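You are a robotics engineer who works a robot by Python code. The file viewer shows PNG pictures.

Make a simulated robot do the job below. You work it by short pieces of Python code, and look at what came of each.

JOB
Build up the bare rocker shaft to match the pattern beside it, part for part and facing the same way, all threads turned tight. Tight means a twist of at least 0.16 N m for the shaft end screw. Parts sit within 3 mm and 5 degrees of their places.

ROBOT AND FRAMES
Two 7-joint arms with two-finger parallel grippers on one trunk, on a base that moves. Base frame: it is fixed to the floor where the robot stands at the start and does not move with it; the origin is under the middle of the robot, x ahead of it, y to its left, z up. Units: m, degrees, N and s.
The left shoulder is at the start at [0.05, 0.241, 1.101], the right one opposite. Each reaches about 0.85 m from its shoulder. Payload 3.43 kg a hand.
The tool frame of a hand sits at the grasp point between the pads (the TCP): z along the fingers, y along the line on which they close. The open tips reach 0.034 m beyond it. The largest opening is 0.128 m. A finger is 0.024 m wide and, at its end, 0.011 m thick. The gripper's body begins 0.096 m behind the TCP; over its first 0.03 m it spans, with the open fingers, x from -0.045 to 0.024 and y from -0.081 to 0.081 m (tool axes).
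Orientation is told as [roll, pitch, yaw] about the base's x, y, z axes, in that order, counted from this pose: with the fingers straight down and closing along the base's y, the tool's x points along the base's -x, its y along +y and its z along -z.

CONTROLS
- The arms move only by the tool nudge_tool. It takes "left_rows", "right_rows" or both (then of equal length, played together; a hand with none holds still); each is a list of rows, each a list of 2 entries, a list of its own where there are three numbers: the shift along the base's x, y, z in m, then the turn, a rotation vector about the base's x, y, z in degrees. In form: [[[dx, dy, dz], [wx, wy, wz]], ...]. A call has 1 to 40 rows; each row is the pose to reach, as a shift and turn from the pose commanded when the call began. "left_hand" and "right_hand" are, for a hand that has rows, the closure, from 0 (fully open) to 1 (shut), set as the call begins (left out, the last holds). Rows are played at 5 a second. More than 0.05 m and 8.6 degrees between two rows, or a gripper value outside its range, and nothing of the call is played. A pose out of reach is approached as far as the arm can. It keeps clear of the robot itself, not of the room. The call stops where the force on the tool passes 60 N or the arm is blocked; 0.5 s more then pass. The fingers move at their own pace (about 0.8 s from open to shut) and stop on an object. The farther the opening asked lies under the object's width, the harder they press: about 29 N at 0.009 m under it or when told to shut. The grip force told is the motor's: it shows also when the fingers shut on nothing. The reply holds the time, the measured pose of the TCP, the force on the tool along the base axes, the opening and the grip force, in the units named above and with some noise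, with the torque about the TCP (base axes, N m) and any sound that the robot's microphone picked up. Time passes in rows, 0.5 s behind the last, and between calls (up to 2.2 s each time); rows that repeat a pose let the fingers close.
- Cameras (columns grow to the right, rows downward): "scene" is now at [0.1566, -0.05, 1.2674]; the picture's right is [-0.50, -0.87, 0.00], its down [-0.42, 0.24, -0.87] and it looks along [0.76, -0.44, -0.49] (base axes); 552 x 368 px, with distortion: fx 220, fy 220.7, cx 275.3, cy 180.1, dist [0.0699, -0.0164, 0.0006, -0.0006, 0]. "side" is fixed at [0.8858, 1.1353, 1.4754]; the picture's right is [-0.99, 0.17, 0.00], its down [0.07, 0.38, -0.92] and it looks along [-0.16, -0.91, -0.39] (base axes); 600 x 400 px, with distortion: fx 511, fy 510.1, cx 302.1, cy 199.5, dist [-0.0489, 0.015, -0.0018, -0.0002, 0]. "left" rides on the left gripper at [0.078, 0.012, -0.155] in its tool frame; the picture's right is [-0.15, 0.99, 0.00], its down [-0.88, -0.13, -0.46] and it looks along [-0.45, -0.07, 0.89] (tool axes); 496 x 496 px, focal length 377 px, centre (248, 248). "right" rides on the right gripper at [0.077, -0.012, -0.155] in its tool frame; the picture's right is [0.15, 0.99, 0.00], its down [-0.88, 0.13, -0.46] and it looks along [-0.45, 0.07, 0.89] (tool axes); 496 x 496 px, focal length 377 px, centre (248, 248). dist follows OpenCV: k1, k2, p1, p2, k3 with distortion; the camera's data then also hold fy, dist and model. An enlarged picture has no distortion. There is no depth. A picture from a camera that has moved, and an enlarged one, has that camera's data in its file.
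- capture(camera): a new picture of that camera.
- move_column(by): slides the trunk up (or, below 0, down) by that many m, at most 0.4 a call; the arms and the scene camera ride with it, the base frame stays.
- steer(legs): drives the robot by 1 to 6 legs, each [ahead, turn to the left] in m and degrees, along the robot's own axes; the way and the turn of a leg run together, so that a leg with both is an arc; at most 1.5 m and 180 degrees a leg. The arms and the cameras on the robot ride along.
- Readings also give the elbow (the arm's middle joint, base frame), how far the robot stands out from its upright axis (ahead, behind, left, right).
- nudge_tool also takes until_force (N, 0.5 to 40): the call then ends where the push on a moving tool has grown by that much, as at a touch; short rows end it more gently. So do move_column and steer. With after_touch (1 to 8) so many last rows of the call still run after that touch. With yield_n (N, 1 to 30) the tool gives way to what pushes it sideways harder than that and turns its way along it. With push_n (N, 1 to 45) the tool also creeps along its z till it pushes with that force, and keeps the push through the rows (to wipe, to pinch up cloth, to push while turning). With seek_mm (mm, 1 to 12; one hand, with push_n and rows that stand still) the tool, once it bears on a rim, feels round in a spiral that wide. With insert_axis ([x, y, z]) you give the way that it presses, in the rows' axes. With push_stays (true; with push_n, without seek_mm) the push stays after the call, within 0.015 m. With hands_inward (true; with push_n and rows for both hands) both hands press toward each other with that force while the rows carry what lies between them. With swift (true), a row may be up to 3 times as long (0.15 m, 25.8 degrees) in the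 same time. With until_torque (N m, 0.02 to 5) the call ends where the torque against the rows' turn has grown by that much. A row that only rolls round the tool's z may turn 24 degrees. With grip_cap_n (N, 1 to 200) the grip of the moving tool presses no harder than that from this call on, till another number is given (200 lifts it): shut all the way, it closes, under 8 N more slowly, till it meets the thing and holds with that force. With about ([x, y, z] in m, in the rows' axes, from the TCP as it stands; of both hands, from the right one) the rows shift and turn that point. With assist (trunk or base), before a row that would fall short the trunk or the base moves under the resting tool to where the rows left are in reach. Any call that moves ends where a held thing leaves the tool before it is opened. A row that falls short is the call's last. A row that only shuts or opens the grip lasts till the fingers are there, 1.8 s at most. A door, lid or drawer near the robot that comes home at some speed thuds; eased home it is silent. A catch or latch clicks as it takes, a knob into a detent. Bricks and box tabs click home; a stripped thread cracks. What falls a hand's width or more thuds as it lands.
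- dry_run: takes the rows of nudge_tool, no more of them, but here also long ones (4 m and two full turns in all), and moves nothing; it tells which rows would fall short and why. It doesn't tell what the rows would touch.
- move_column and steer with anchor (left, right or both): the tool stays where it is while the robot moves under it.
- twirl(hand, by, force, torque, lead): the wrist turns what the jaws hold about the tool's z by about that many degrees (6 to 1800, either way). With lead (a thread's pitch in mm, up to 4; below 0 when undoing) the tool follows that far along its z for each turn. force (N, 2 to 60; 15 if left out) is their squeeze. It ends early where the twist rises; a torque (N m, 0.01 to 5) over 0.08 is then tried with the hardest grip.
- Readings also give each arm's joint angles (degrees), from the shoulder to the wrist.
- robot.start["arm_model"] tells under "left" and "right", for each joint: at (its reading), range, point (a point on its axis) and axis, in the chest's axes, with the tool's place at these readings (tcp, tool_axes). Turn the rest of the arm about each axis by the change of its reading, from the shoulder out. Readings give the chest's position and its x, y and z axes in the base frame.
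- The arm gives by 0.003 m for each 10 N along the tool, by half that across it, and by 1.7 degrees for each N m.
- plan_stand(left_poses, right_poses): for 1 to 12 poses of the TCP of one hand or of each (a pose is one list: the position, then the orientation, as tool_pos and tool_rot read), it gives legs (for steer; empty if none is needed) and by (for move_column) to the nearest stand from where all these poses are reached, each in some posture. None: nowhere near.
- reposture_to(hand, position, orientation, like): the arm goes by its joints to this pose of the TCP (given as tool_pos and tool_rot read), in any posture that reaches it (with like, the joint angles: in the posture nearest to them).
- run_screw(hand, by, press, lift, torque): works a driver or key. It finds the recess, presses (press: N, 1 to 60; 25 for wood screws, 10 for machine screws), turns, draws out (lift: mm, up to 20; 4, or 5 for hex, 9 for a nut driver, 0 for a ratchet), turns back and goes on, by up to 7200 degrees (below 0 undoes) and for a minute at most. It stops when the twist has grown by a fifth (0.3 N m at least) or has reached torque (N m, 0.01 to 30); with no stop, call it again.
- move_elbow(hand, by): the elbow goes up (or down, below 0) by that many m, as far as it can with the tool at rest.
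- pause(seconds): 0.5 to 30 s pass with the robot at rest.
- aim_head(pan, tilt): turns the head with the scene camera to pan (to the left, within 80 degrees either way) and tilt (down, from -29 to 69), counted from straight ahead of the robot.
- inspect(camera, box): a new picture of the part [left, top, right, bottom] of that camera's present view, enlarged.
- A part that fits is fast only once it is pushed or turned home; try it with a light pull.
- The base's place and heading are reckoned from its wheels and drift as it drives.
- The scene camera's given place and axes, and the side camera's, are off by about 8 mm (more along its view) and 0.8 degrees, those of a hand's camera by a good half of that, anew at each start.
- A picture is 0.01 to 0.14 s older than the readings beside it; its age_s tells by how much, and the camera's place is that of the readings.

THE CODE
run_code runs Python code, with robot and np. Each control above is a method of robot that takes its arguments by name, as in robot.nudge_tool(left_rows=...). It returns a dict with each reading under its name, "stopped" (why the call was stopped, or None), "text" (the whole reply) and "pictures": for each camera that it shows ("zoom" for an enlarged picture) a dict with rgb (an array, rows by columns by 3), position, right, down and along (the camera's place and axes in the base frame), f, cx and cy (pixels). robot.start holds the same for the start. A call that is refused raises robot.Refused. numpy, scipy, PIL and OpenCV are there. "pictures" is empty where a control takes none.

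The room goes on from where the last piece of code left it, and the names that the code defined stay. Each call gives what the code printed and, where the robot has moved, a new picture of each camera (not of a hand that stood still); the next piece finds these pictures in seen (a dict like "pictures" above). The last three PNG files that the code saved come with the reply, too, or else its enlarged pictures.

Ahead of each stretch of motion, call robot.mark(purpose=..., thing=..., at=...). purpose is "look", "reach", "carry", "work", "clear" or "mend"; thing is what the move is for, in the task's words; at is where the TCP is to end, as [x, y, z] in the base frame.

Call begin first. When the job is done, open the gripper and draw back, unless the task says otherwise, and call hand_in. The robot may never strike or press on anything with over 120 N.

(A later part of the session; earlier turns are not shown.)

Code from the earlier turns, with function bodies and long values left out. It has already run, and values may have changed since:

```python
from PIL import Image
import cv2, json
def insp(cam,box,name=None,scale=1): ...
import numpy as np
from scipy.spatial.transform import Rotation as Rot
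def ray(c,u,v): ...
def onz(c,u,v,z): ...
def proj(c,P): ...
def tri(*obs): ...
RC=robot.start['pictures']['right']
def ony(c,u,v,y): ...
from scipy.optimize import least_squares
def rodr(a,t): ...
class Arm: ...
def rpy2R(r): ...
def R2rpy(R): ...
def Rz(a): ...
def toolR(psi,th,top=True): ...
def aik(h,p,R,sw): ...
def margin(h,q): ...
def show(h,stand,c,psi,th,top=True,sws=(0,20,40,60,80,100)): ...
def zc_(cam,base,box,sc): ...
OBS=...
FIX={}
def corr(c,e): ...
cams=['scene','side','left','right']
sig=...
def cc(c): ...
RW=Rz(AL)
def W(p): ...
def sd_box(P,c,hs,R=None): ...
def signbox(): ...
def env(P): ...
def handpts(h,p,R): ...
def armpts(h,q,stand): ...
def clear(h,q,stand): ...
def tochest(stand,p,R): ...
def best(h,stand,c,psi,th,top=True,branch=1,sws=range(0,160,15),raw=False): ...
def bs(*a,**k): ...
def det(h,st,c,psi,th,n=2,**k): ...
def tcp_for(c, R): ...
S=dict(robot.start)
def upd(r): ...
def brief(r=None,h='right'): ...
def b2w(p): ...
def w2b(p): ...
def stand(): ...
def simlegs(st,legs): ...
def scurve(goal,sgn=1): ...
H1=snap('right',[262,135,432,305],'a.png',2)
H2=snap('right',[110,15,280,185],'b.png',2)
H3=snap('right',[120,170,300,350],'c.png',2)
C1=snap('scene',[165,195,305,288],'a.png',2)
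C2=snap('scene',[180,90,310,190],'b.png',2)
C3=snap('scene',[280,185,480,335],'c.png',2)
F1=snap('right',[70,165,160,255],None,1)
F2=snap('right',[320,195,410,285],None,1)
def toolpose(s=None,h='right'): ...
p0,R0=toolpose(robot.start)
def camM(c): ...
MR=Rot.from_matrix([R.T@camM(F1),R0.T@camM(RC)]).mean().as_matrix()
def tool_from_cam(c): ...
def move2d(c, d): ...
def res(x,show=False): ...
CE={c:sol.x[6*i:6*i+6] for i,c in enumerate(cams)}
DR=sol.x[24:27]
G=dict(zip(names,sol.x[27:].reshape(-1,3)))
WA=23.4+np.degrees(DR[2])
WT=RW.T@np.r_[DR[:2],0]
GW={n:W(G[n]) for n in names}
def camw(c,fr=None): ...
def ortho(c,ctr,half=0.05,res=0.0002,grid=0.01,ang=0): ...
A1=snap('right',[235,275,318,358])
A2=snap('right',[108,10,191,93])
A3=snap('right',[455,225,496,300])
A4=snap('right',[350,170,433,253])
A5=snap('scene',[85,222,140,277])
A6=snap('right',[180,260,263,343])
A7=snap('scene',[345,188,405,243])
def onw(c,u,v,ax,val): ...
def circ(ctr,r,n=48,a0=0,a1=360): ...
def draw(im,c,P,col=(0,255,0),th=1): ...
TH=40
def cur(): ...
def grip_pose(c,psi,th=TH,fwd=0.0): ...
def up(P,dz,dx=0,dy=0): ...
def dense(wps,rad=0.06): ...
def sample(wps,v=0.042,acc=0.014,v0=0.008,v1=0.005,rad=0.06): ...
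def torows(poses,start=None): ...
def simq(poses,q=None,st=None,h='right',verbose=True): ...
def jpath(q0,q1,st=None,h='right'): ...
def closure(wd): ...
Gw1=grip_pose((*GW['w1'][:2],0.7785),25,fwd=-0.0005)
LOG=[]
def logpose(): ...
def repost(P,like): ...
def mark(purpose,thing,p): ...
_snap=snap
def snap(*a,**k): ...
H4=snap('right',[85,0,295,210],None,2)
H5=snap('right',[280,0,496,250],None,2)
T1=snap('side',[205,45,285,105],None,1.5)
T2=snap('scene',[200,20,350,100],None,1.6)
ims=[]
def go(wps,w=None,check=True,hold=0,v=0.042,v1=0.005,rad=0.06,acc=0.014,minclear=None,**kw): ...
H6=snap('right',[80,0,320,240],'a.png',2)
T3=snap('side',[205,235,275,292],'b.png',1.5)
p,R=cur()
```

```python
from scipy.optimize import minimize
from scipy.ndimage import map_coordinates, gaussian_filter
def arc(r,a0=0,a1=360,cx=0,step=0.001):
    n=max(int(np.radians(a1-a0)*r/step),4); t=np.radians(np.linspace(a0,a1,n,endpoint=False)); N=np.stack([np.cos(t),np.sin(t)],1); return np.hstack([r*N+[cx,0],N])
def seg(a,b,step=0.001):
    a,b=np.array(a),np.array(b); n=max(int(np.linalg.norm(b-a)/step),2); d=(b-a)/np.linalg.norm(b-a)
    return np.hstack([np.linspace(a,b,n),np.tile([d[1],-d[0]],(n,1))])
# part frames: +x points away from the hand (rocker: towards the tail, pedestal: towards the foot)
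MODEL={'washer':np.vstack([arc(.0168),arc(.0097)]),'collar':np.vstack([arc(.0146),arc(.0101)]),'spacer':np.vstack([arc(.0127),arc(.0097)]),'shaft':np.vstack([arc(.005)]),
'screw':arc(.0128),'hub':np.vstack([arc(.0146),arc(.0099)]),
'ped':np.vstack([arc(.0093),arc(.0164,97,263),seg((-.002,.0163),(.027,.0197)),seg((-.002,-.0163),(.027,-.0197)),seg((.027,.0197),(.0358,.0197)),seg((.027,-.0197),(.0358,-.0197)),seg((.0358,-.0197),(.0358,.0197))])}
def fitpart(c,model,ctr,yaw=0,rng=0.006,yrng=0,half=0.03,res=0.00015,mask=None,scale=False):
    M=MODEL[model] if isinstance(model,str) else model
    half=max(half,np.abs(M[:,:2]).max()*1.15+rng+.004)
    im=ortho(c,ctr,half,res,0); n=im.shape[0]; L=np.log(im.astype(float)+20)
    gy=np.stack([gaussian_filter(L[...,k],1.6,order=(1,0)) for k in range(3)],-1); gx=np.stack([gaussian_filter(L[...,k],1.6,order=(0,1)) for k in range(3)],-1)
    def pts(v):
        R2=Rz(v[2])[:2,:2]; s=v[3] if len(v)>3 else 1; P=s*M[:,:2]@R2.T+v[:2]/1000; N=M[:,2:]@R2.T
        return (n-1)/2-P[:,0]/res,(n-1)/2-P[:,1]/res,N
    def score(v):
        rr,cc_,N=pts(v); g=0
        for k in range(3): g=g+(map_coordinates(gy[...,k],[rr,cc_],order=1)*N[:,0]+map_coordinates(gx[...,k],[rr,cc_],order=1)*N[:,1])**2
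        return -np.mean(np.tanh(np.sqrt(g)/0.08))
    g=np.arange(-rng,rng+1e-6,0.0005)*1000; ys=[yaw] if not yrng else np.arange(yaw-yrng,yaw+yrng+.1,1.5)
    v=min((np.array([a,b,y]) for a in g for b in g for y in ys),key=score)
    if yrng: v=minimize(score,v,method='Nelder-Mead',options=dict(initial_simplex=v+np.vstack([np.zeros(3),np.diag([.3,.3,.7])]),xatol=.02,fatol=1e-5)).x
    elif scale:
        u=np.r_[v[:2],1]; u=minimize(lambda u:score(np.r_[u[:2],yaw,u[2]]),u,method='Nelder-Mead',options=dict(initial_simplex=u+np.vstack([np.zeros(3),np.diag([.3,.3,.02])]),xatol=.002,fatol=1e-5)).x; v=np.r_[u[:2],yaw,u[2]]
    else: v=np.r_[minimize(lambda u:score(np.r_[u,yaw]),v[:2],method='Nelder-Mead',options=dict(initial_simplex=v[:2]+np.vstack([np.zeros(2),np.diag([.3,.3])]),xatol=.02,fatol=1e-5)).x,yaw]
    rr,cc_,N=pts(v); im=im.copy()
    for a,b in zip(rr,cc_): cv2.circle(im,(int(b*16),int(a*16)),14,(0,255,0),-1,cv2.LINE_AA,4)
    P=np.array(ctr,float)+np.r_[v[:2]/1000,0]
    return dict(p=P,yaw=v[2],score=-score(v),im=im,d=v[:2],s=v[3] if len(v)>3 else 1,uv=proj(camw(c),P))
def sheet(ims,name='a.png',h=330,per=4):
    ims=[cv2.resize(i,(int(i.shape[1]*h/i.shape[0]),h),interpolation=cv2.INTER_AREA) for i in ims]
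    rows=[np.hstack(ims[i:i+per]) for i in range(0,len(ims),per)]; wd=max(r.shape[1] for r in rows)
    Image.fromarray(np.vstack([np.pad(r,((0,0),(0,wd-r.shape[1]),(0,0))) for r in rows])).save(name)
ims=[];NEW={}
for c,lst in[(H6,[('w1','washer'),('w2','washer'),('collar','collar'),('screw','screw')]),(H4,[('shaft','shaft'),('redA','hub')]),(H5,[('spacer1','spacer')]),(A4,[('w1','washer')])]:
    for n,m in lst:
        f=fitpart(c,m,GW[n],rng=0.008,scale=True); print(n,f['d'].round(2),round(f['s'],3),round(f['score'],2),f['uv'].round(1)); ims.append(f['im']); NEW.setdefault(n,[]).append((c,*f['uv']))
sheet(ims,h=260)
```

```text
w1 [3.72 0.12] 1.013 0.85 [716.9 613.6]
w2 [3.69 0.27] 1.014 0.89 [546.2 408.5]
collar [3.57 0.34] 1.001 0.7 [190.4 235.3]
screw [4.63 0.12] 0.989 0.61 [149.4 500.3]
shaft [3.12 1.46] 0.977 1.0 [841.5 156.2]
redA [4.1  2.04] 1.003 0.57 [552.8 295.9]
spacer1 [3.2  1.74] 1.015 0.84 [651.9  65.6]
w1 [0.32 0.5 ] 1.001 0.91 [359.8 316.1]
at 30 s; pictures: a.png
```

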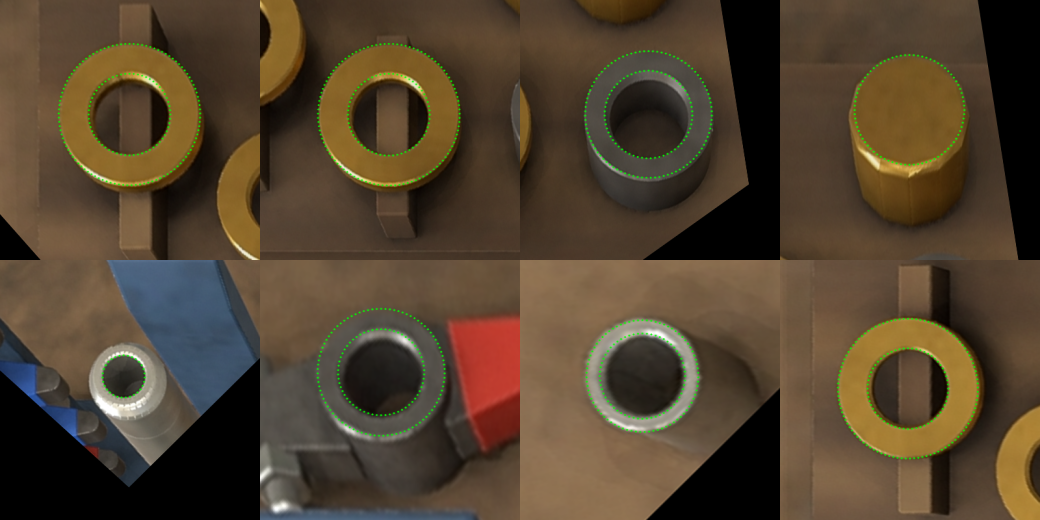

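```python
for n,v in NEW.items(): OBS[n]=OBS[n]+v
OBS['pedA'].append((H4,110,54)); OBS['patscrew'].append((H5,237,925)); OBS['bFR'].append((H5,739,243)); OBS['bBR'].append((H5,412,437)); OBS['pFL'].append((H5,404,85))
OBS['trayFR']=[o for o in OBS['trayFR'] if o[0] is not H1]
for c in(H4,H5,H6,A4,T1,T2,T3): c['st']=1
def pid(c): return (c['name'],)+tuple(np.round(c['position'],4))
# fingertip sightings: (hand-camera picture giving the pose, tool point, sign, camera, u, v)
FT=[(H1,(x,sg*0.064,0.034),sg,F,u,v) for F,sg,x,u,v in[(F1,-1,.012,313,98),(F1,-1,-.012,315,323),(F2,1,.012,208,112),(F2,1,-.012,145,316)]]
FT+=[(H6,(.012,-.0235,.034),-1,H6,497,799),(H6,(.012,.0235,.034),1,H6,857,852)]
FT+=[(H4,(.012,-.064,.034),-1,T1,260,419),(H4,(-.012,-.064,.034),-1,T1,191,367),(H4,(.012,-.064,.034),-1,T2,633,395),(H4,(-.012,-.064,.034),-1,T2,605,321),(H4,(.012,.064,.034),1,T2,171,458)]
FT+=[(H6,(-.012,-.0235,.034),-1,T3,287,178),(H6,(.012,.033,.034),1,T3,381,342),(H6,(-.012,.033,.034),1,T3,301,295)]
for c in(H1,H4,H6): print(Rot.from_matrix(MR.T@toolpose(c['S'])[1].T@camM(c)).as_rotvec(degrees=True))
MT=np.mean([l[1].T@(l[2]-l[0]) for l in LOG]+[R0.T@(RC['position']-p0)],0); MR=Rot.from_matrix([l[1].T@l[3] for l in LOG]+[R0.T@camM(RC)]).mean().as_matrix(); print(MT,MR)
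MT=np.array([0.0774,-0.0116,-0.155])
def runBA(sp=0.0004,sr=0.07):
    global CE,DR,G,GW,WA,WT,PN
    names=list(OBS); pids=sorted({pid(c) for n in names for c,u,v in OBS[n] if c['name']=='right'})
    def res(x,show=False):
        E={c:x[6*i:6*i+6] for i,c in enumerate(cams)}; d=x[24:27]; pad=x[27]; N=dict(zip(pids,x[28:28+6*len(pids)].reshape(-1,6))); P=x[28+6*len(pids):].reshape(-1,3); r=[]; cache={}
        def C0(c): 
            e=corr(c,N[pid(c)]) if pid(c) in N else c
            return move2d(e,d) if c.get('st') and c['name']!='side' else e
        def C(c):
            if id(c) not in cache: cache[id(c)]=corr(C0(c),E[c['name']])
            return cache[id(c)]
        for n,p in zip(names,P):
            for c,u,v in OBS[n]:
                e=(proj(C(c),p)-(u,v)); r+=list(e/1.5)
                if show and np.abs(e).max()>3: print(n,c['name'],c.get('st'),e.round(1))
        for p,ob in FIX.values():
            for c,u,v in ob: r+=list((proj(C(c),p)-(u,v))/4)
        for hc,tp,sg,c,u,v in FT:
            pt,Rt=tool_from_cam(C0(hc)); e=proj(C(c),pt+Rt@(np.array(tp)+[0,sg*pad,0]))-(u,v); r+=list(e/(4 if c['name']=='right' else 2.5))
            if show: print('tip',c['name'],e.round(1),end=';')
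        for c in cams: r+=list(E[c]/sig[c]/1.5)
        r+=list(d/[.01,.01,.02]); r.append(pad/0.001)
        for k in pids: r+=list(N[k]/np.r_[[sp]*3,[np.radians(sr)]*3])
        g=dict(zip(names,P))
        for a,b in [('sFL','sFR'),('sFL','sBL'),('sFL','sBR'),('sFL','pFR'),('sFL','pFL'),('sFL','pBR'),('sFL','obolt'),('bFL','bFR'),('bFR','bBR'),('redA','redB'),('redA','blue1'),('spacer1','spacer2'),('pedA','pedoil'),('trayFL','trayFR'),('trayBR','trayFR'),('w1','w2')]: r.append((g[a][2]-g[b][2])/0.0005)
        return np.array(r)
    x0=np.r_[np.concatenate([CE[c] for c in cams]),DR,0,np.zeros(6*len(pids)),np.concatenate([G[n] for n in names])]
    sol=least_squares(res,x0,loss='soft_l1',x_scale='jac',max_nfev=25); res(sol.x,True); print('\nrms',np.sqrt(np.mean(sol.fun**2)),'pad',sol.x[27])
    CE={c:sol.x[6*i:6*i+6] for i,c in enumerate(cams)}; DR=sol.x[24:27]; G=dict(zip(names,sol.x[28+6*len(pids):].reshape(-1,3))); PN=sol.x[28:28+6*len(pids)].reshape(-1,6)
    for c in cams: print(c,CE[c][:3],np.degrees(CE[c][3:]))
    print('drift',DR[:2],np.degrees(DR[2])); print('pose noise mm/deg\n',np.c_[PN[:,:3]*1000,np.degrees(PN[:,3:])].round(2))
    WA=23.4+np.degrees(DR[2]); WT=RW.T@np.r_[DR[:2],0]; GW={n:W(G[n]) for n in names}
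runBA()
for n in('sFL','sFR','sBL','sBR','shaft','w1','w2','collar','screw','trayFL','redB','pedoil','spacer1','patscrew'): print(n,GW[n])
```

```text
[ 0.0909 -0.008   0.1128]
[ 0.1707 -0.025   0.0145]
[ 0.0355  0.0413 -0.0295]
[ 0.0776 -0.0123 -0.1547] [[ 0.146  -0.8807 -0.4506]
 [ 0.9893  0.1302  0.0661]
 [ 0.0005 -0.4554  0.8903]]
trayFL scene None [4.3 0.1]
trayFR scene 1 [-5.2 -1.2]
patscrew right 1 [-0.5  6.3]
sFL right None [-0.6  3.1]
redA scene None [-3.1 -0. ]
tip right [-0.3  2.4];tip right [-2.2 -2.6];tip right [-2.  -0.7];tip right [ 0.3 -1.3];tip right [1.5 1. ];tip right [ 1.3 -2.1];tip side [-1.3 -0.2];tip side [0.4 0.9];tip scene [-0.9  1.1];tip scene [-1.5 -2.3];tip scene [-1.  -1.4];tip side [-0.4  1.4];tip side [-0.4  0.3];tip side [-0.1 -0.1];
rms 0.6091849152230046 pad 0.001070026878121322
scene [0.0047 0.0031 0.0132] [-0.3167  0.5252 -0.2302]
side [-0.003  -0.005   0.0057] [ 0.0507 -0.2471 -0.0656]
left [0.0015 0.0011 0.0005] [-0.1633  0.3018 -0.0138]
right [ 0.0044  0.0005 -0.012 ] [ 0.0997 -0.1052  0.0769]
drift [ 0.0035 -0.004 ] -0.4934490476351524
pose noise mm/deg
 [[-0.04  0.03 -0.01 -0.02 -0.02  0.01]
 [-0.22  0.19  0.08 -0.05 -0.01  0.01]
 [-0.1  -0.05 -0.48  0.05 -0.02 -0.04]
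 [ 0.33 -0.11 -0.11  0.01  0.04  0.02]]
sFL [0.8215 0.1228 0.7727]
sFR [0.8213 0.0366 0.7727]
sBL [0.9026 0.1224 0.7725]
sBR [0.9026 0.0363 0.7729]
shaft [0.8543 0.08   1.1285]
w1 [0.8199 0.31   0.7851]
w2 [0.7998 0.272  0.7851]
collar [0.8026 0.2279 0.784 ]
screw [0.8467 0.2345 0.7868]
trayFL [0.7753 0.3392 0.7743]
redB [ 1.0512 -0.2007  0.7768]
pedoil [ 0.801  -0.2854  0.7836]
spacer1 [0.8913 0.3747 0.7809]
patscrew [0.995  0.2795 1.1395]
at 30 s; pictures: none, as the robot has not moved
```

```python
_cache={}
def cur():
    k=S['time_s']
    if _cache.get('k')!=k:
        c=robot.capture(camera='right')['pictures']['right']; _cache.update(k=k,v=tool_from_cam(c))
    p,R=_cache['v']; return b2w(p),Rz(WA)@R
for c in(H1,H2,H3,H4,H5,H6,C1,C2,C3,A1,A2,A3,A4,A5,A6,A7): c['fr']=(WA,WT.copy())
ZT=0.7594; SHAFT=GW['shaft'][:2].copy(); ZTOP=1.1285; PAT=GW['patscrew'][:2].copy()
f=fitpart(H6,'washer',GW['w1']); print(f['d'],f['p'])
Gw1=grip_pose((*f['p'][:2],0.7795),25,fwd=-0.0005)
mark('reach','brass washer',Gw1[0])
r=go([Gw1],v=0.02)
c=snap('right',[150,120,350,320],'a.png',1.3); c2=snap('side',[205,240,275,292],'b.png',1.2)
```

```text
[ 0.8533 -0.1692] [0.8208 0.3099 0.7851]
sim n 4 err 0.0 qend [  80.  -14. -117.   71.   44.  -66.  104.] margin 9 {'shaft': 0.068, 'self': 0.028}
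stopped None ["right joints allow a turn about the tool's z of: [110.0, -50.0]"]
t 31.1 pos [0.859, -0.0289, 0.8133] rot [0.0, -40.0, 2.3] F [0.4, 0.3, -0.2] M [-0.02, 0.03, 0.03] w 0.047 0.0
  q [79.9, -13.7, -117.5, 70.7, 44.2, -66.2, 103.9] elb [0.6701, -0.3021, 1.1278] base [0.3317, -0.1434, -0.8] chest [0.3313, -0.1458, 1.1914]
  err mm [-1.1  1.4 -0.1] deg [0.1 0.  0.2]
  clear {'shaft': 0.073, 'self': 0.027}
at 31 s; pictures: scene, right, side, a.png, b.png
```

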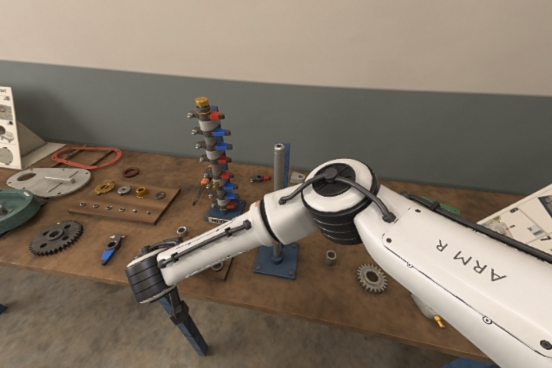

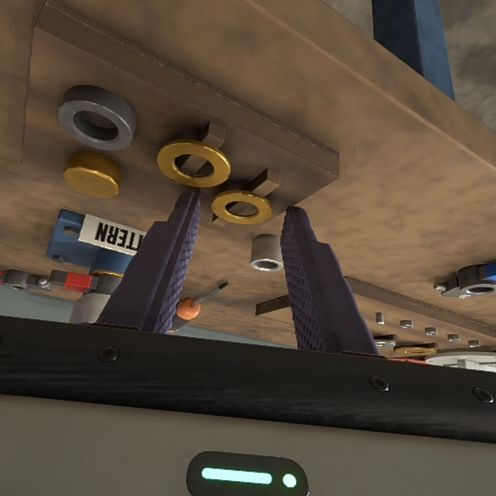

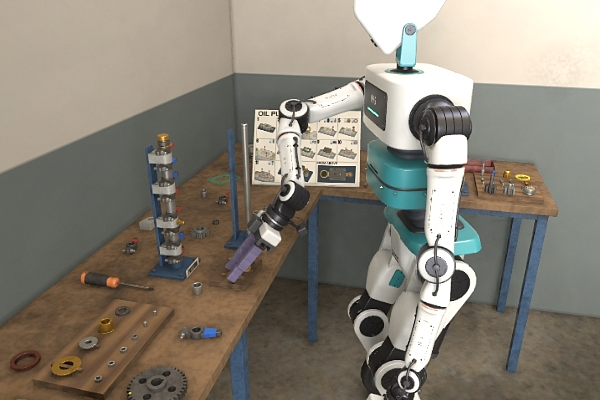

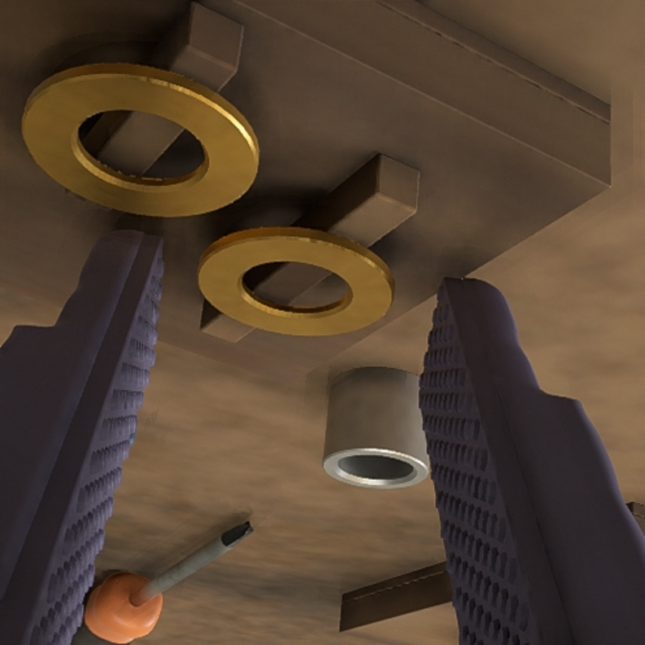

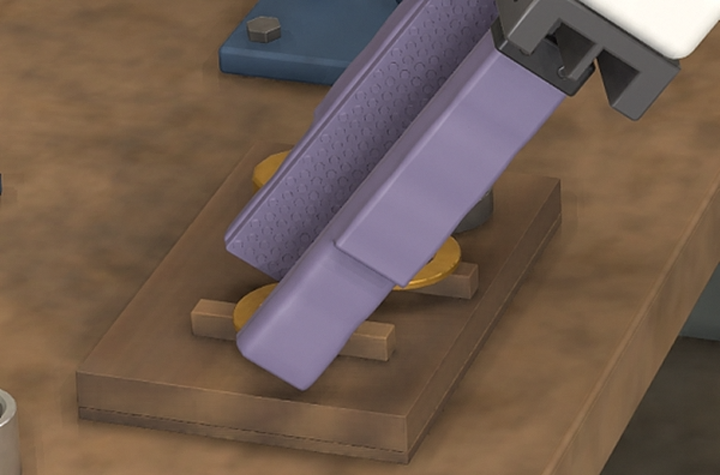

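```python
def local(P,pose=None):
    p,R=pose or cur(); corner=p+0.034*R[:,2]+0.012*R[:,0]; f=np.r_[R[:2,2],0]; f/=np.linalg.norm(f); l=np.array([-f[1],f[0],0]); d=np.array(P)-corner
    return (np.array([d@f,d@l,d[2]])*1000).round(1)
c=snap('right',[50,70,300,320],None,2)
for n,m in(('w1','washer'),('w2','washer'),('collar','collar')):
    f0=fitpart(H6,m,GW[n],scale=True); f=fitpart(c,m,GW[n],scale=True); print(n,f0['d'].round(2),f0['s'].round(3),f['d'].round(2),f['s'].round(3),local(f['p']))
logpose()
```

```text
w1 [ 0.85 -0.17] 1.001 [1.32 1.11] 1.024 [ 1.8 -0.9  5.7]
w2 [ 0.5  -0.24] 1.018 [1.44 0.95] 1.007 [-32.6 -26.8   5.6]
collar [ 0.47 -0.3 ] 1.005 [0.79 0.61] 1.009 [-49.7 -67.9   4.5]
cam-read mm [ 0.5  0.1 -0.1] fk-read [-0.5 -0.1  0.6] rot [ 0.13 -0.04 -0.02]
at 31 s; pictures: 107_zoom.png
```

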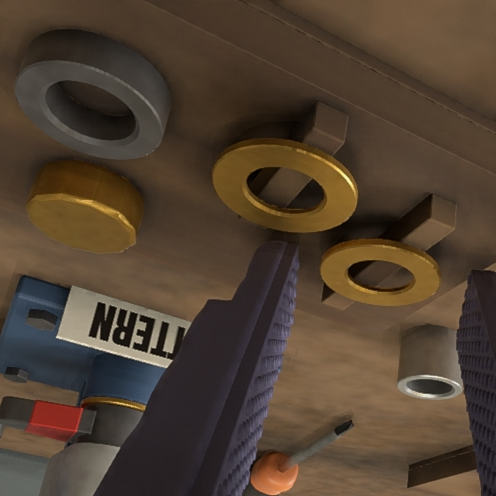

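```python
EST={}
def meas():
    c=robot.capture(camera='right')['pictures']['right']; pc,Rc=tool_from_cam(c); p,R=toolpose()
    return (pc+p)/2,Rot.from_matrix([Rc,R]).mean().as_matrix()
def setest(pred=None,g=0.5):
    p,R=meas()
    if pred is not None:
        pp,Rp=w2b(pred[0]),Rz(-WA)@pred[1]
        if np.linalg.norm(p-pp)<0.003: p=pp+g*(p-pp); R=Rot.from_rotvec(g*Rot.from_matrix(R@Rp.T).as_rotvec()).as_matrix()@Rp
    EST.update(p=p,R=R)
def cur(): return b2w(EST['p']),Rz(WA)@EST['R']
setest(Gw1)
def snap(cam,*a,**k):
    z=_snap(cam,*a,**k); z['fr']=(WA,WT.copy())
    if cam=='right':
        M=EST['R']@MR; z.update(position=EST['p']+EST['R']@MT,right=M[:,0],down=M[:,1],along=M[:,2]); z['pose']=cur()
    return z
def look(cam,P,half,name=None,sc=1.0,dz=0):
    """enlarged picture round room point P, half = half width in m"""
    c=snap(cam); cw=camw(c); uv=proj(cw,P); d=(np.array(P)-cw['position'])@cw['along']; r=max(half*c['f']/d,c['rgb'].shape[0]/12)
    Hh,Wd=c['rgb'].shape[:2]; rx=r*Wd/Hh
    u=np.clip(uv[0],min(rx,Wd/2),max(Wd-rx,Wd/2)); v=np.clip(uv[1],min(r,Hh/2),max(Hh-r,Hh/2))
    return snap(cam,[max(u-rx,0),max(v-r,0),min(u+rx,Wd),min(v+r,Hh)],name,sc)
def brief(r=None,h='right'):
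    if r is not None:
        extra=[l for l in r['text'].split('\n') if l.split(':')[0] not in robot.start and 'joints allow' not in l]
        if r['stopped'] or extra: print('stopped:',r['stopped'],extra)
    print(' t',S['time_s'],'F',(Rz(WA)@np.array(S[h+'_contact_force'])).round(1),'M',(Rz(WA)@np.array(S[h+'_moment'])).round(2),'w',S[h+'_grip_width'],S[h+'_gripper_force'],'q',np.round(S[h+'_joint angles']).astype(int),'Z',S['chest position'][2])
def go(wps,w=None,check=True,hold=0,v=0.042,v1=0.005,rad=0.06,acc=0.014,v0=0.008,minclear=0.0,**kw):
    st0=cur(); ps=sample([st0]+list(wps),v=v,v1=v1,rad=rad,acc=acc,v0=v0); rows=torows(ps)
    if check:
        Qs=simq(ps); d=robot.dry_run(right_rows=rows[:40])
        if 'every row is in reach' not in d['text']: raise RuntimeError('DRY '+d['text'])
        wc=min(min(v for k,v in clear('right',q,stand()).items() if k!='self') for q in Qs)
        if wc<minclear: raise RuntimeError('clearance %.3f'%wc)
    rows=rows+[rows[-1]]*hold
    if w is not None: kw['right_hand']=closure(w)
    r=upd(robot.nudge_tool(right_rows=rows,**kw)); brief(r)
    free=not r['stopped'] and not any(k in kw for k in('yield_n','push_n'))
    setest(ps[-1] if free else None,0.3 if np.linalg.norm(ps[-1][0]-st0[0])<0.1 else 0.55)
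    print('  off mm',((cur()[0]-ps[-1][0])*1000).round(1),'deg',Rot.from_matrix(cur()[1]@ps[-1][1].T).as_rotvec(degrees=True).round(1))
    return r
def grip(w,cap=None,n=1):
    kw={} if cap is None else dict(grip_cap_n=cap); P=cur()
    r=upd(robot.nudge_tool(right_rows=[[[0,0,0],[0,0,0]]]*n,right_hand=closure(w),**kw)); brief(r); setest(P,0.3); return r
mark('reach','brass washer',cur()[0])
r=grip(0,cap=15)
c=look('right',GW['w1'],0.04,None,1.5); f=fitpart(c,'washer',GW['w1'],scale=True); print(f['d'],f['s'],local(f['p'])); sheet([c['rgb'],f['im']],h=450)
```

```text
stopped: None ['left_mean force: [-0.1, 0.14, 0.16]', 'right_mean force: [-0.05, 0.13, 0.23]']
 t 32.2 F [0.8 0.8 0.2] M [ 0.02 -0.    0.  ] w 0.0325 12.9 q [  80  -14 -117   71   44  -66  104] Z 1.1914
[1.4712 1.8297] 1.0216981667386271 [2.3 0.3 5.6]
at 32 s; pictures: scene, right, side, a.png
```

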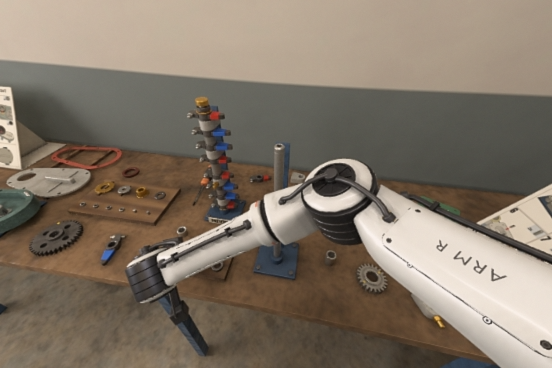

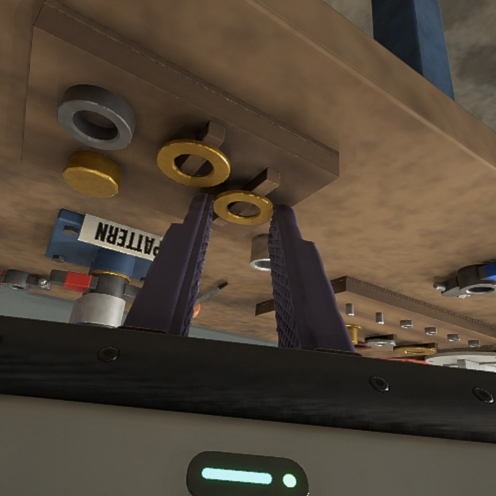

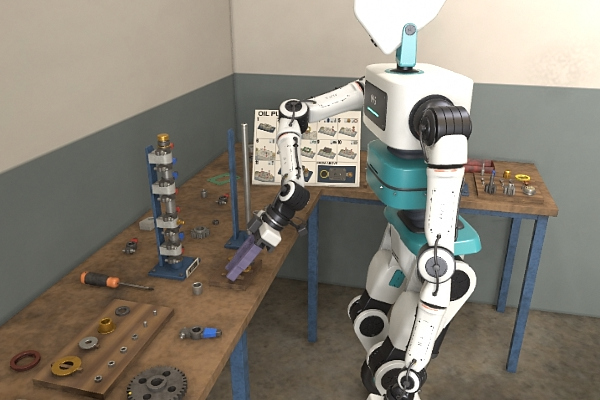

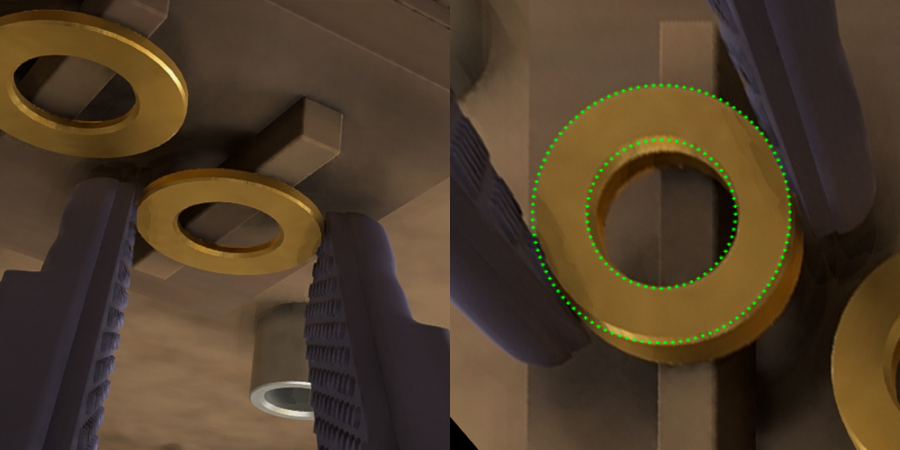

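```python
def sethold(P):
    global HOLD
    p,R=cur(); HOLD=R.T@(np.array(P)-p); HOLD[1]=0
def part_pose(P,psi,th=TH):
    R=toolR(psi,th,False); return np.array(P,float)-R@HOLD,R
sethold(f['p']); print(HOLD)
psi=25
A=part_pose((*SHAFT,ZTOP+0.002+0.016),psi)
P0=cur()
w=[up(P0,0.39)+(0.10,),up(A,0.035)+(0.025,),A]
Qs=simq(sample([P0]+w)); Qs=simq(sample([A,part_pose((*SHAFT,0.795),psi)]),Qs[-1]); print(np.round(Qs[::3]))
mark('carry','brass washer onto the rocker shaft',part_pose((*SHAFT,0.795),psi)[0])
r=go(w)
```

```text
[0.0067 0.     0.0312]
sim n 18 err 0.0 qend [115.  36. -83. 120.  79. -93.  81.] margin 10 {'shaft': 0.068, 'self': 0.029}
sim n 12 err 0.0 qend [  77.   31. -114.  117.   22.  -74.  104.] margin 15 {'shaft': 0.035}
[[ 114.   36.  -84.  121.   77.  -92.   82.]
 [ 103.   37.  -93.  128.   61.  -86.   90.]
 [  90.   35. -106.  127.   40.  -81.   98.]
 [  80.   32. -113.  120.   26.  -75.  103.]]
sim n 18 err 0.0 qend [115.  36. -83. 120.  79. -93.  81.] margin 10 {'shaft': 0.068, 'self': 0.029}
 t 36.3 F [-0.   0.6 -0.6] M [-0.01  0.05 -0.03] w 0.0325 13.3 q [115  36 -82 120  79 -93  81] Z 1.191
  off mm [-0.8  0.1  0.4] deg [ 0.   0.  -0.1]
at 36 s; pictures: scene, right, side
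```

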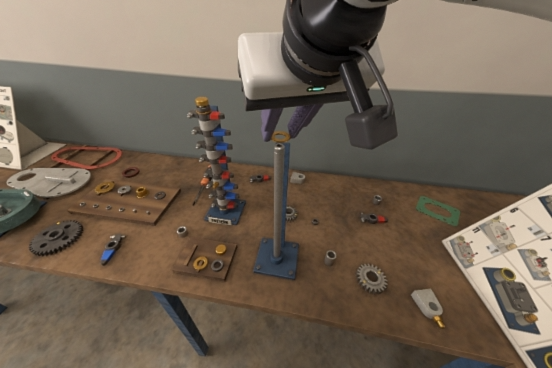

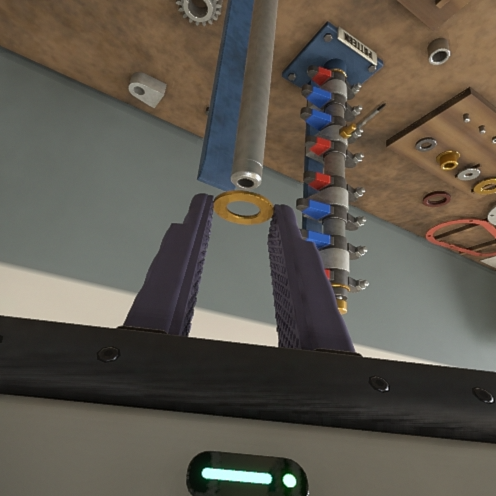

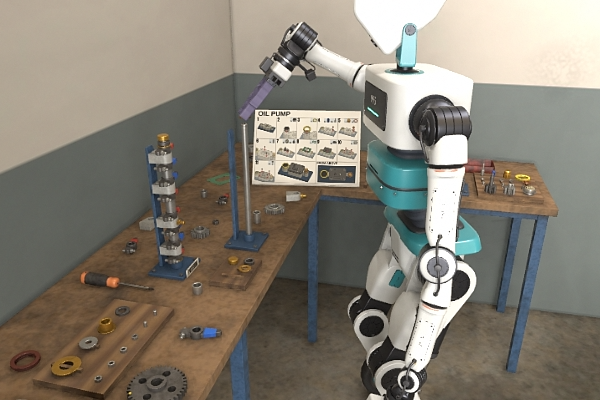

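```python
def held(): p,R=cur(); return p+R@HOLD
def align(model,yaw=0,yrng=0,cams_=('right','scene'),side=True):
    Pw=held(); Ps=np.r_[SHAFT,ZTOP]; ims=[]; out={}
    for cam in cams_:
        c=look(cam,(Pw+Ps)/2,0.035 if not yrng else 0.06,None,2)
        fw=fitpart(c,model,Pw,yaw,0.005,yrng); fs=fitpart(c,'shaft',Ps,rng=0.005,half=0.015); ims+=[fw['im'],fs['im']]; out[cam]=(c,fw,fs)
        print(cam,'part-shaft mm',((fw['p']-fs['p'])[:2]*1000).round(2),'part d',fw['d'].round(2),'shaft d',fs['d'].round(2),'yaw',round(fw['yaw'],1),'sc',round(fw['score'],2),round(fs['score'],2))
    if side: ims.append(look('side',(Pw+Ps)/2,0.05)['rgb'])
    sheet(ims,h=280,per=5); return out
o=align('washer')
```

```text
right part-shaft mm [-0.67 -0.  ] part d [ 0.04 -0.01] shaft d [-0.06  0.08] yaw 0.0 sc 0.63 0.95
scene part-shaft mm [-0.74 -0.77] part d [-0.11 -0.98] shaft d [-0.15 -0.12] yaw 0.0 sc 0.54 0.94
at 36 s; pictures: a.png
```

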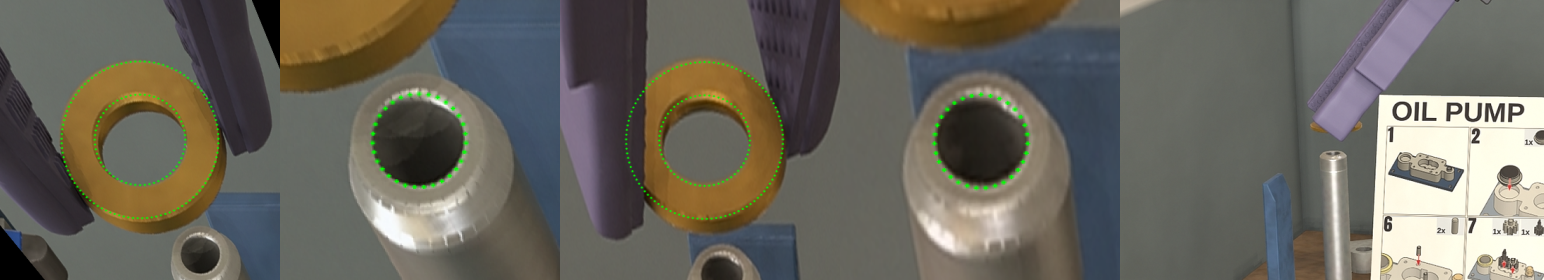

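```python
c=look('side',held()-[0,0,0.008],0.03,None,2); im=c['rgb'].copy()
draw(im,c,circ(held(),0.017),(0,255,0)); draw(im,c,circ((*SHAFT,ZTOP),0.005),(255,0,0)); draw(im,c,circ((*SHAFT,ZTOP-0.003),0.009),(255,0,0))
p,R=cur()
for sg in(-1,1): draw(im,c,np.array([[0.012,sg*0.0265,-0.01],[0.012,sg*0.0265,0.034],[-0.012,sg*0.0265,0.034],[-0.012,sg*0.0265,-0.01]])@R.T+p,(255,255,0))
a=c['rgb'][200:600,400:800]; b=im[200:600,400:800]
Image.fromarray(cv2.resize(np.hstack([a,b]),None,fx=1.5,fy=1.5,interpolation=cv2.INTER_CUBIC)).save('a.png')
```

```text
at 36 s; pictures: a.png
```

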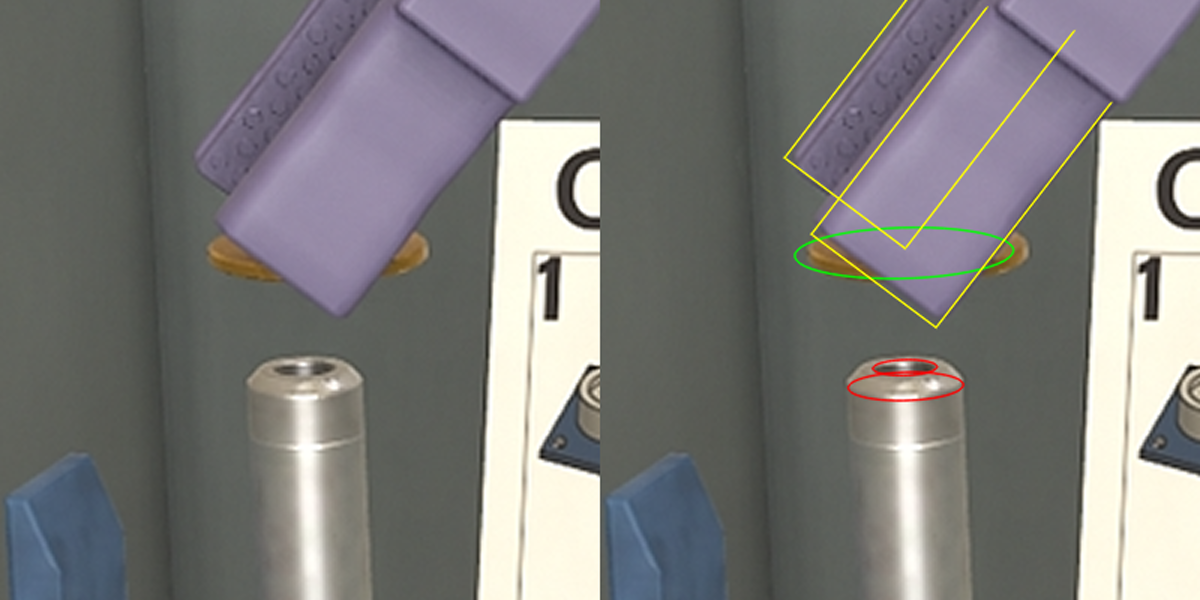

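```python
def slide_ray(dz):
    """held part lies dz higher along the hand camera's ray"""
    global HOLD
    cw=camw(snap('right')); P=held(); d=P-cw['position']; sethold(P+d*dz/d[2])
slide_ray(0.001); print(local(held()),held()[:2]-SHAFT)
ZT=0.760
mark('carry','brass washer onto the rocker shaft',part_pose((*SHAFT,0.795),psi)[0])
r=go([part_pose((*SHAFT,ZTOP+0.010),psi)+(0.003,),part_pose((*SHAFT,ZTOP-0.010),psi)],v=0.005,v0=0.005,until_force=6,hold=2)
```

```text
[ 0.5 -0.   6.6] [-0.0024 -0.0007]
sim n 6 err 0.0 qend [112.  36. -85. 122.  75. -91.  83.] margin 22 {}
stopped: None ['left_mean force: [0.22, 0.06, -0.14]', 'right_mean force: [-1.82, -1.89, 2.34]']
 t 38.0 F [ 0.9 -2.9  3.6] M [-0.09 -0.08 -0.02] w 0.0325 12.8 q [112  36 -84 122  75 -92  83] Z 1.191
  off mm [0.2 0.3 0.7] deg [-0.   0.  -0.1]
at 38 s; pictures: scene, right, side
```

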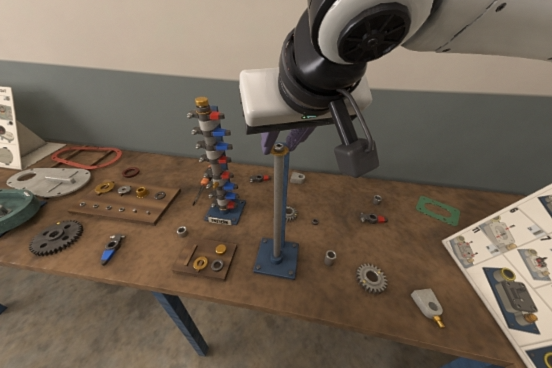

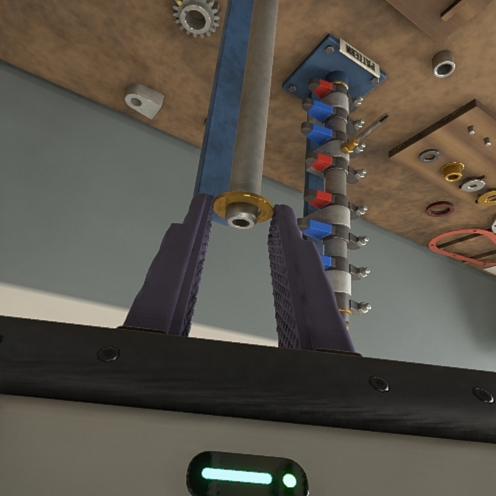

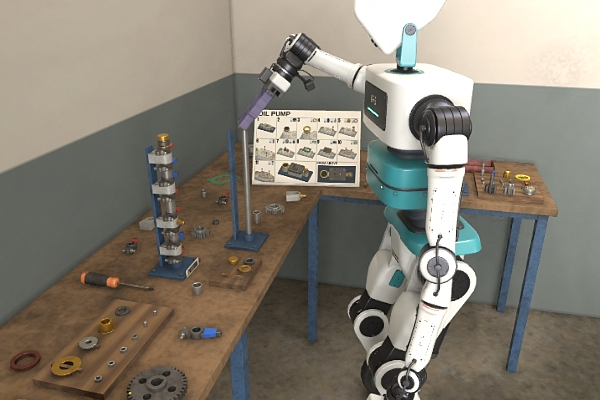

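```python
P0=cur(); d=np.array([-0.0003,-0.0008,0])
r=go([(P0[0]+d+[0,0,-0.14],P0[1])],v=0.018,v0=0.004,acc=0.006,v1=0.008,yield_n=2,hold=2)
print(held()); print(r['text'][-400:])
c=look('right',held(),0.035,None,1); sheet([c['rgb'],look('side',held(),0.04)['rgb']],h=400)
```

```text
sim n 10 err 0.0 qend [ 97.  36. -98. 129.  52. -84.  93.] margin 15 {'shaft': 0.034}
stopped: None ['left_mean force: [0.17, 0.14, 0.03]', 'right_mean force: [-0.29, -3.18, 0.88]']
 t 40.6 F [ 0.7 -3.4  1.5] M [-0.08 -0.04 -0.01] w 0.0325 12.7 q [ 95  36 -96 128  52 -86  93] Z 1.191
  off mm [ 0.4  1.2 -0.3] deg [-0.   0.1 -0.1]
[0.8545 0.0807 0.9789]
.7]
right_elbow: [0.6364, -0.5574, 1.2164]
right joints allow a turn about the tool's z of: [120.0, -300.0]
trunk travel left (down, up): [-0.362, 0.039]
robot x, y, heading: [0.3317, -0.1434, -0.8]
stands out: [0.504, 0.28, 0.462, 0.469]
chest position: [0.3313, -0.1461, 1.191]
chest axes: [[0.9999, -0.0125, 0.0001], [0.0125, 0.9999, 0.0004], [-0.0001, -0.0004, 1.0]]
head pan, tilt: [-11.9, 40.1]
at 41 s; pictures: scene, right, side, a.png
```

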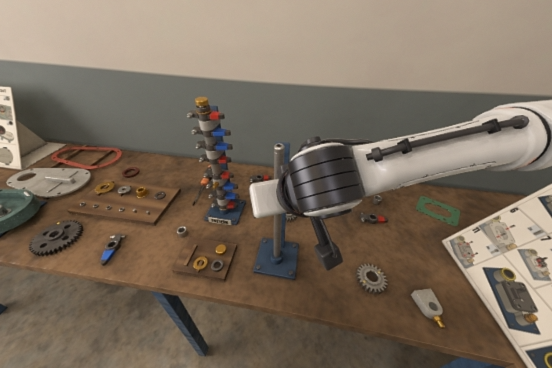

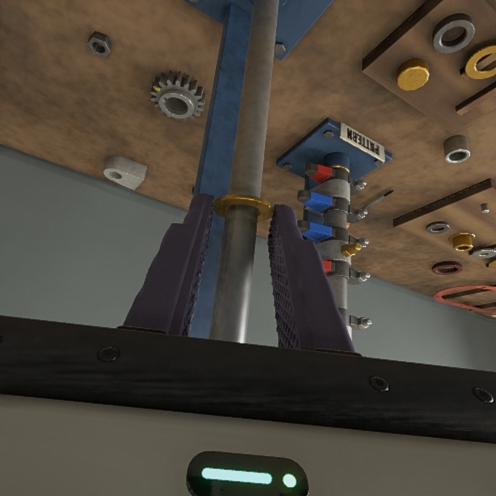

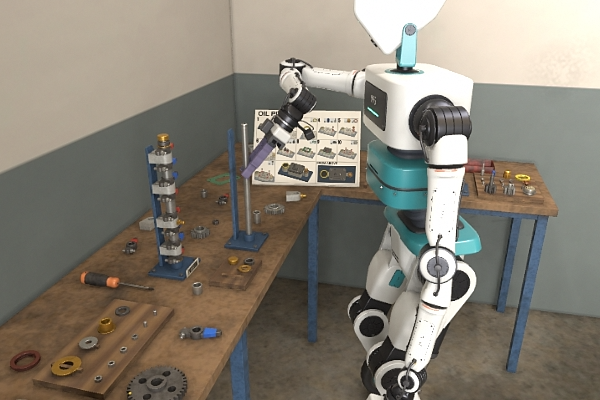

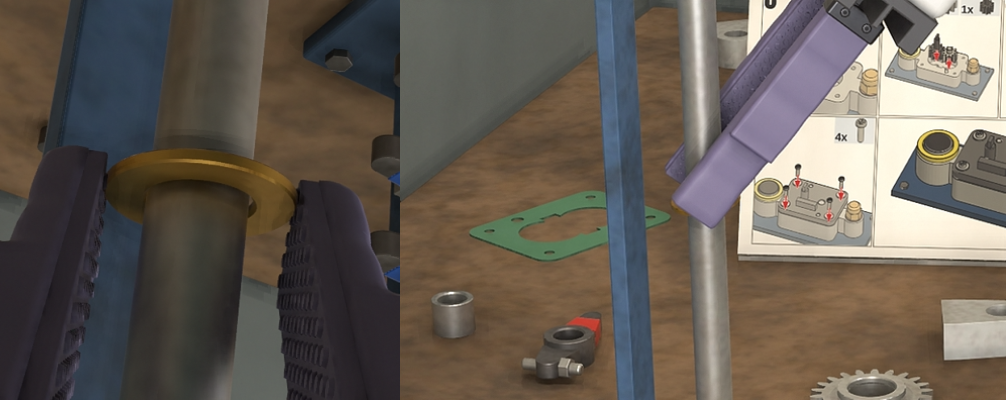

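```python
def corner(P=None): p,R=P or cur(); return p+0.034*R[:,2]+0.012*R[:,0]
def meanF(r):
    m=r.get('right_mean force'); return Rz(WA)@np.array(m if m is not None else S['right_contact_force'])
P0=cur(); d=np.array([0.0003,-0.0009,0]); dz=0.7900-corner()[2]
r=go([(P0[0]+d+[0,0,-0.02],P0[1],0.005),(P0[0]+d+[0,0,dz],P0[1])],v=0.022,v0=0.004,acc=0.006,v1=0.003,yield_n=2,hold=2)
print(held(),meanF(r))
c=look('right',held(),0.035,None,1); sheet([c['rgb'],look('side',held(),0.04)['rgb']],h=400)
```

```text
sim n 12 err 0.0 qend [  75.   32. -112.  117.   22.  -75.  102.] margin 16 {'shaft': 0.033}
stopped: None ['left_mean force: [0.29, -0.25, 0.2]', 'right_mean force: [-0.88, -4.37, 1.24]']
 t 43.6 F [ 2.1 -3.   1.2] M [-0.1  -0.09 -0.03] w 0.0325 13.0 q [  72   33 -109  117   21  -76  100] Z 1.191
  off mm [-0.3  0.6  0.2] deg [ 0.2 -0.2  0.2]
[0.8546 0.0805 0.7968] [ 0.8903 -4.3679  1.24  ]
at 44 s; pictures: scene, right, side, a.png
```

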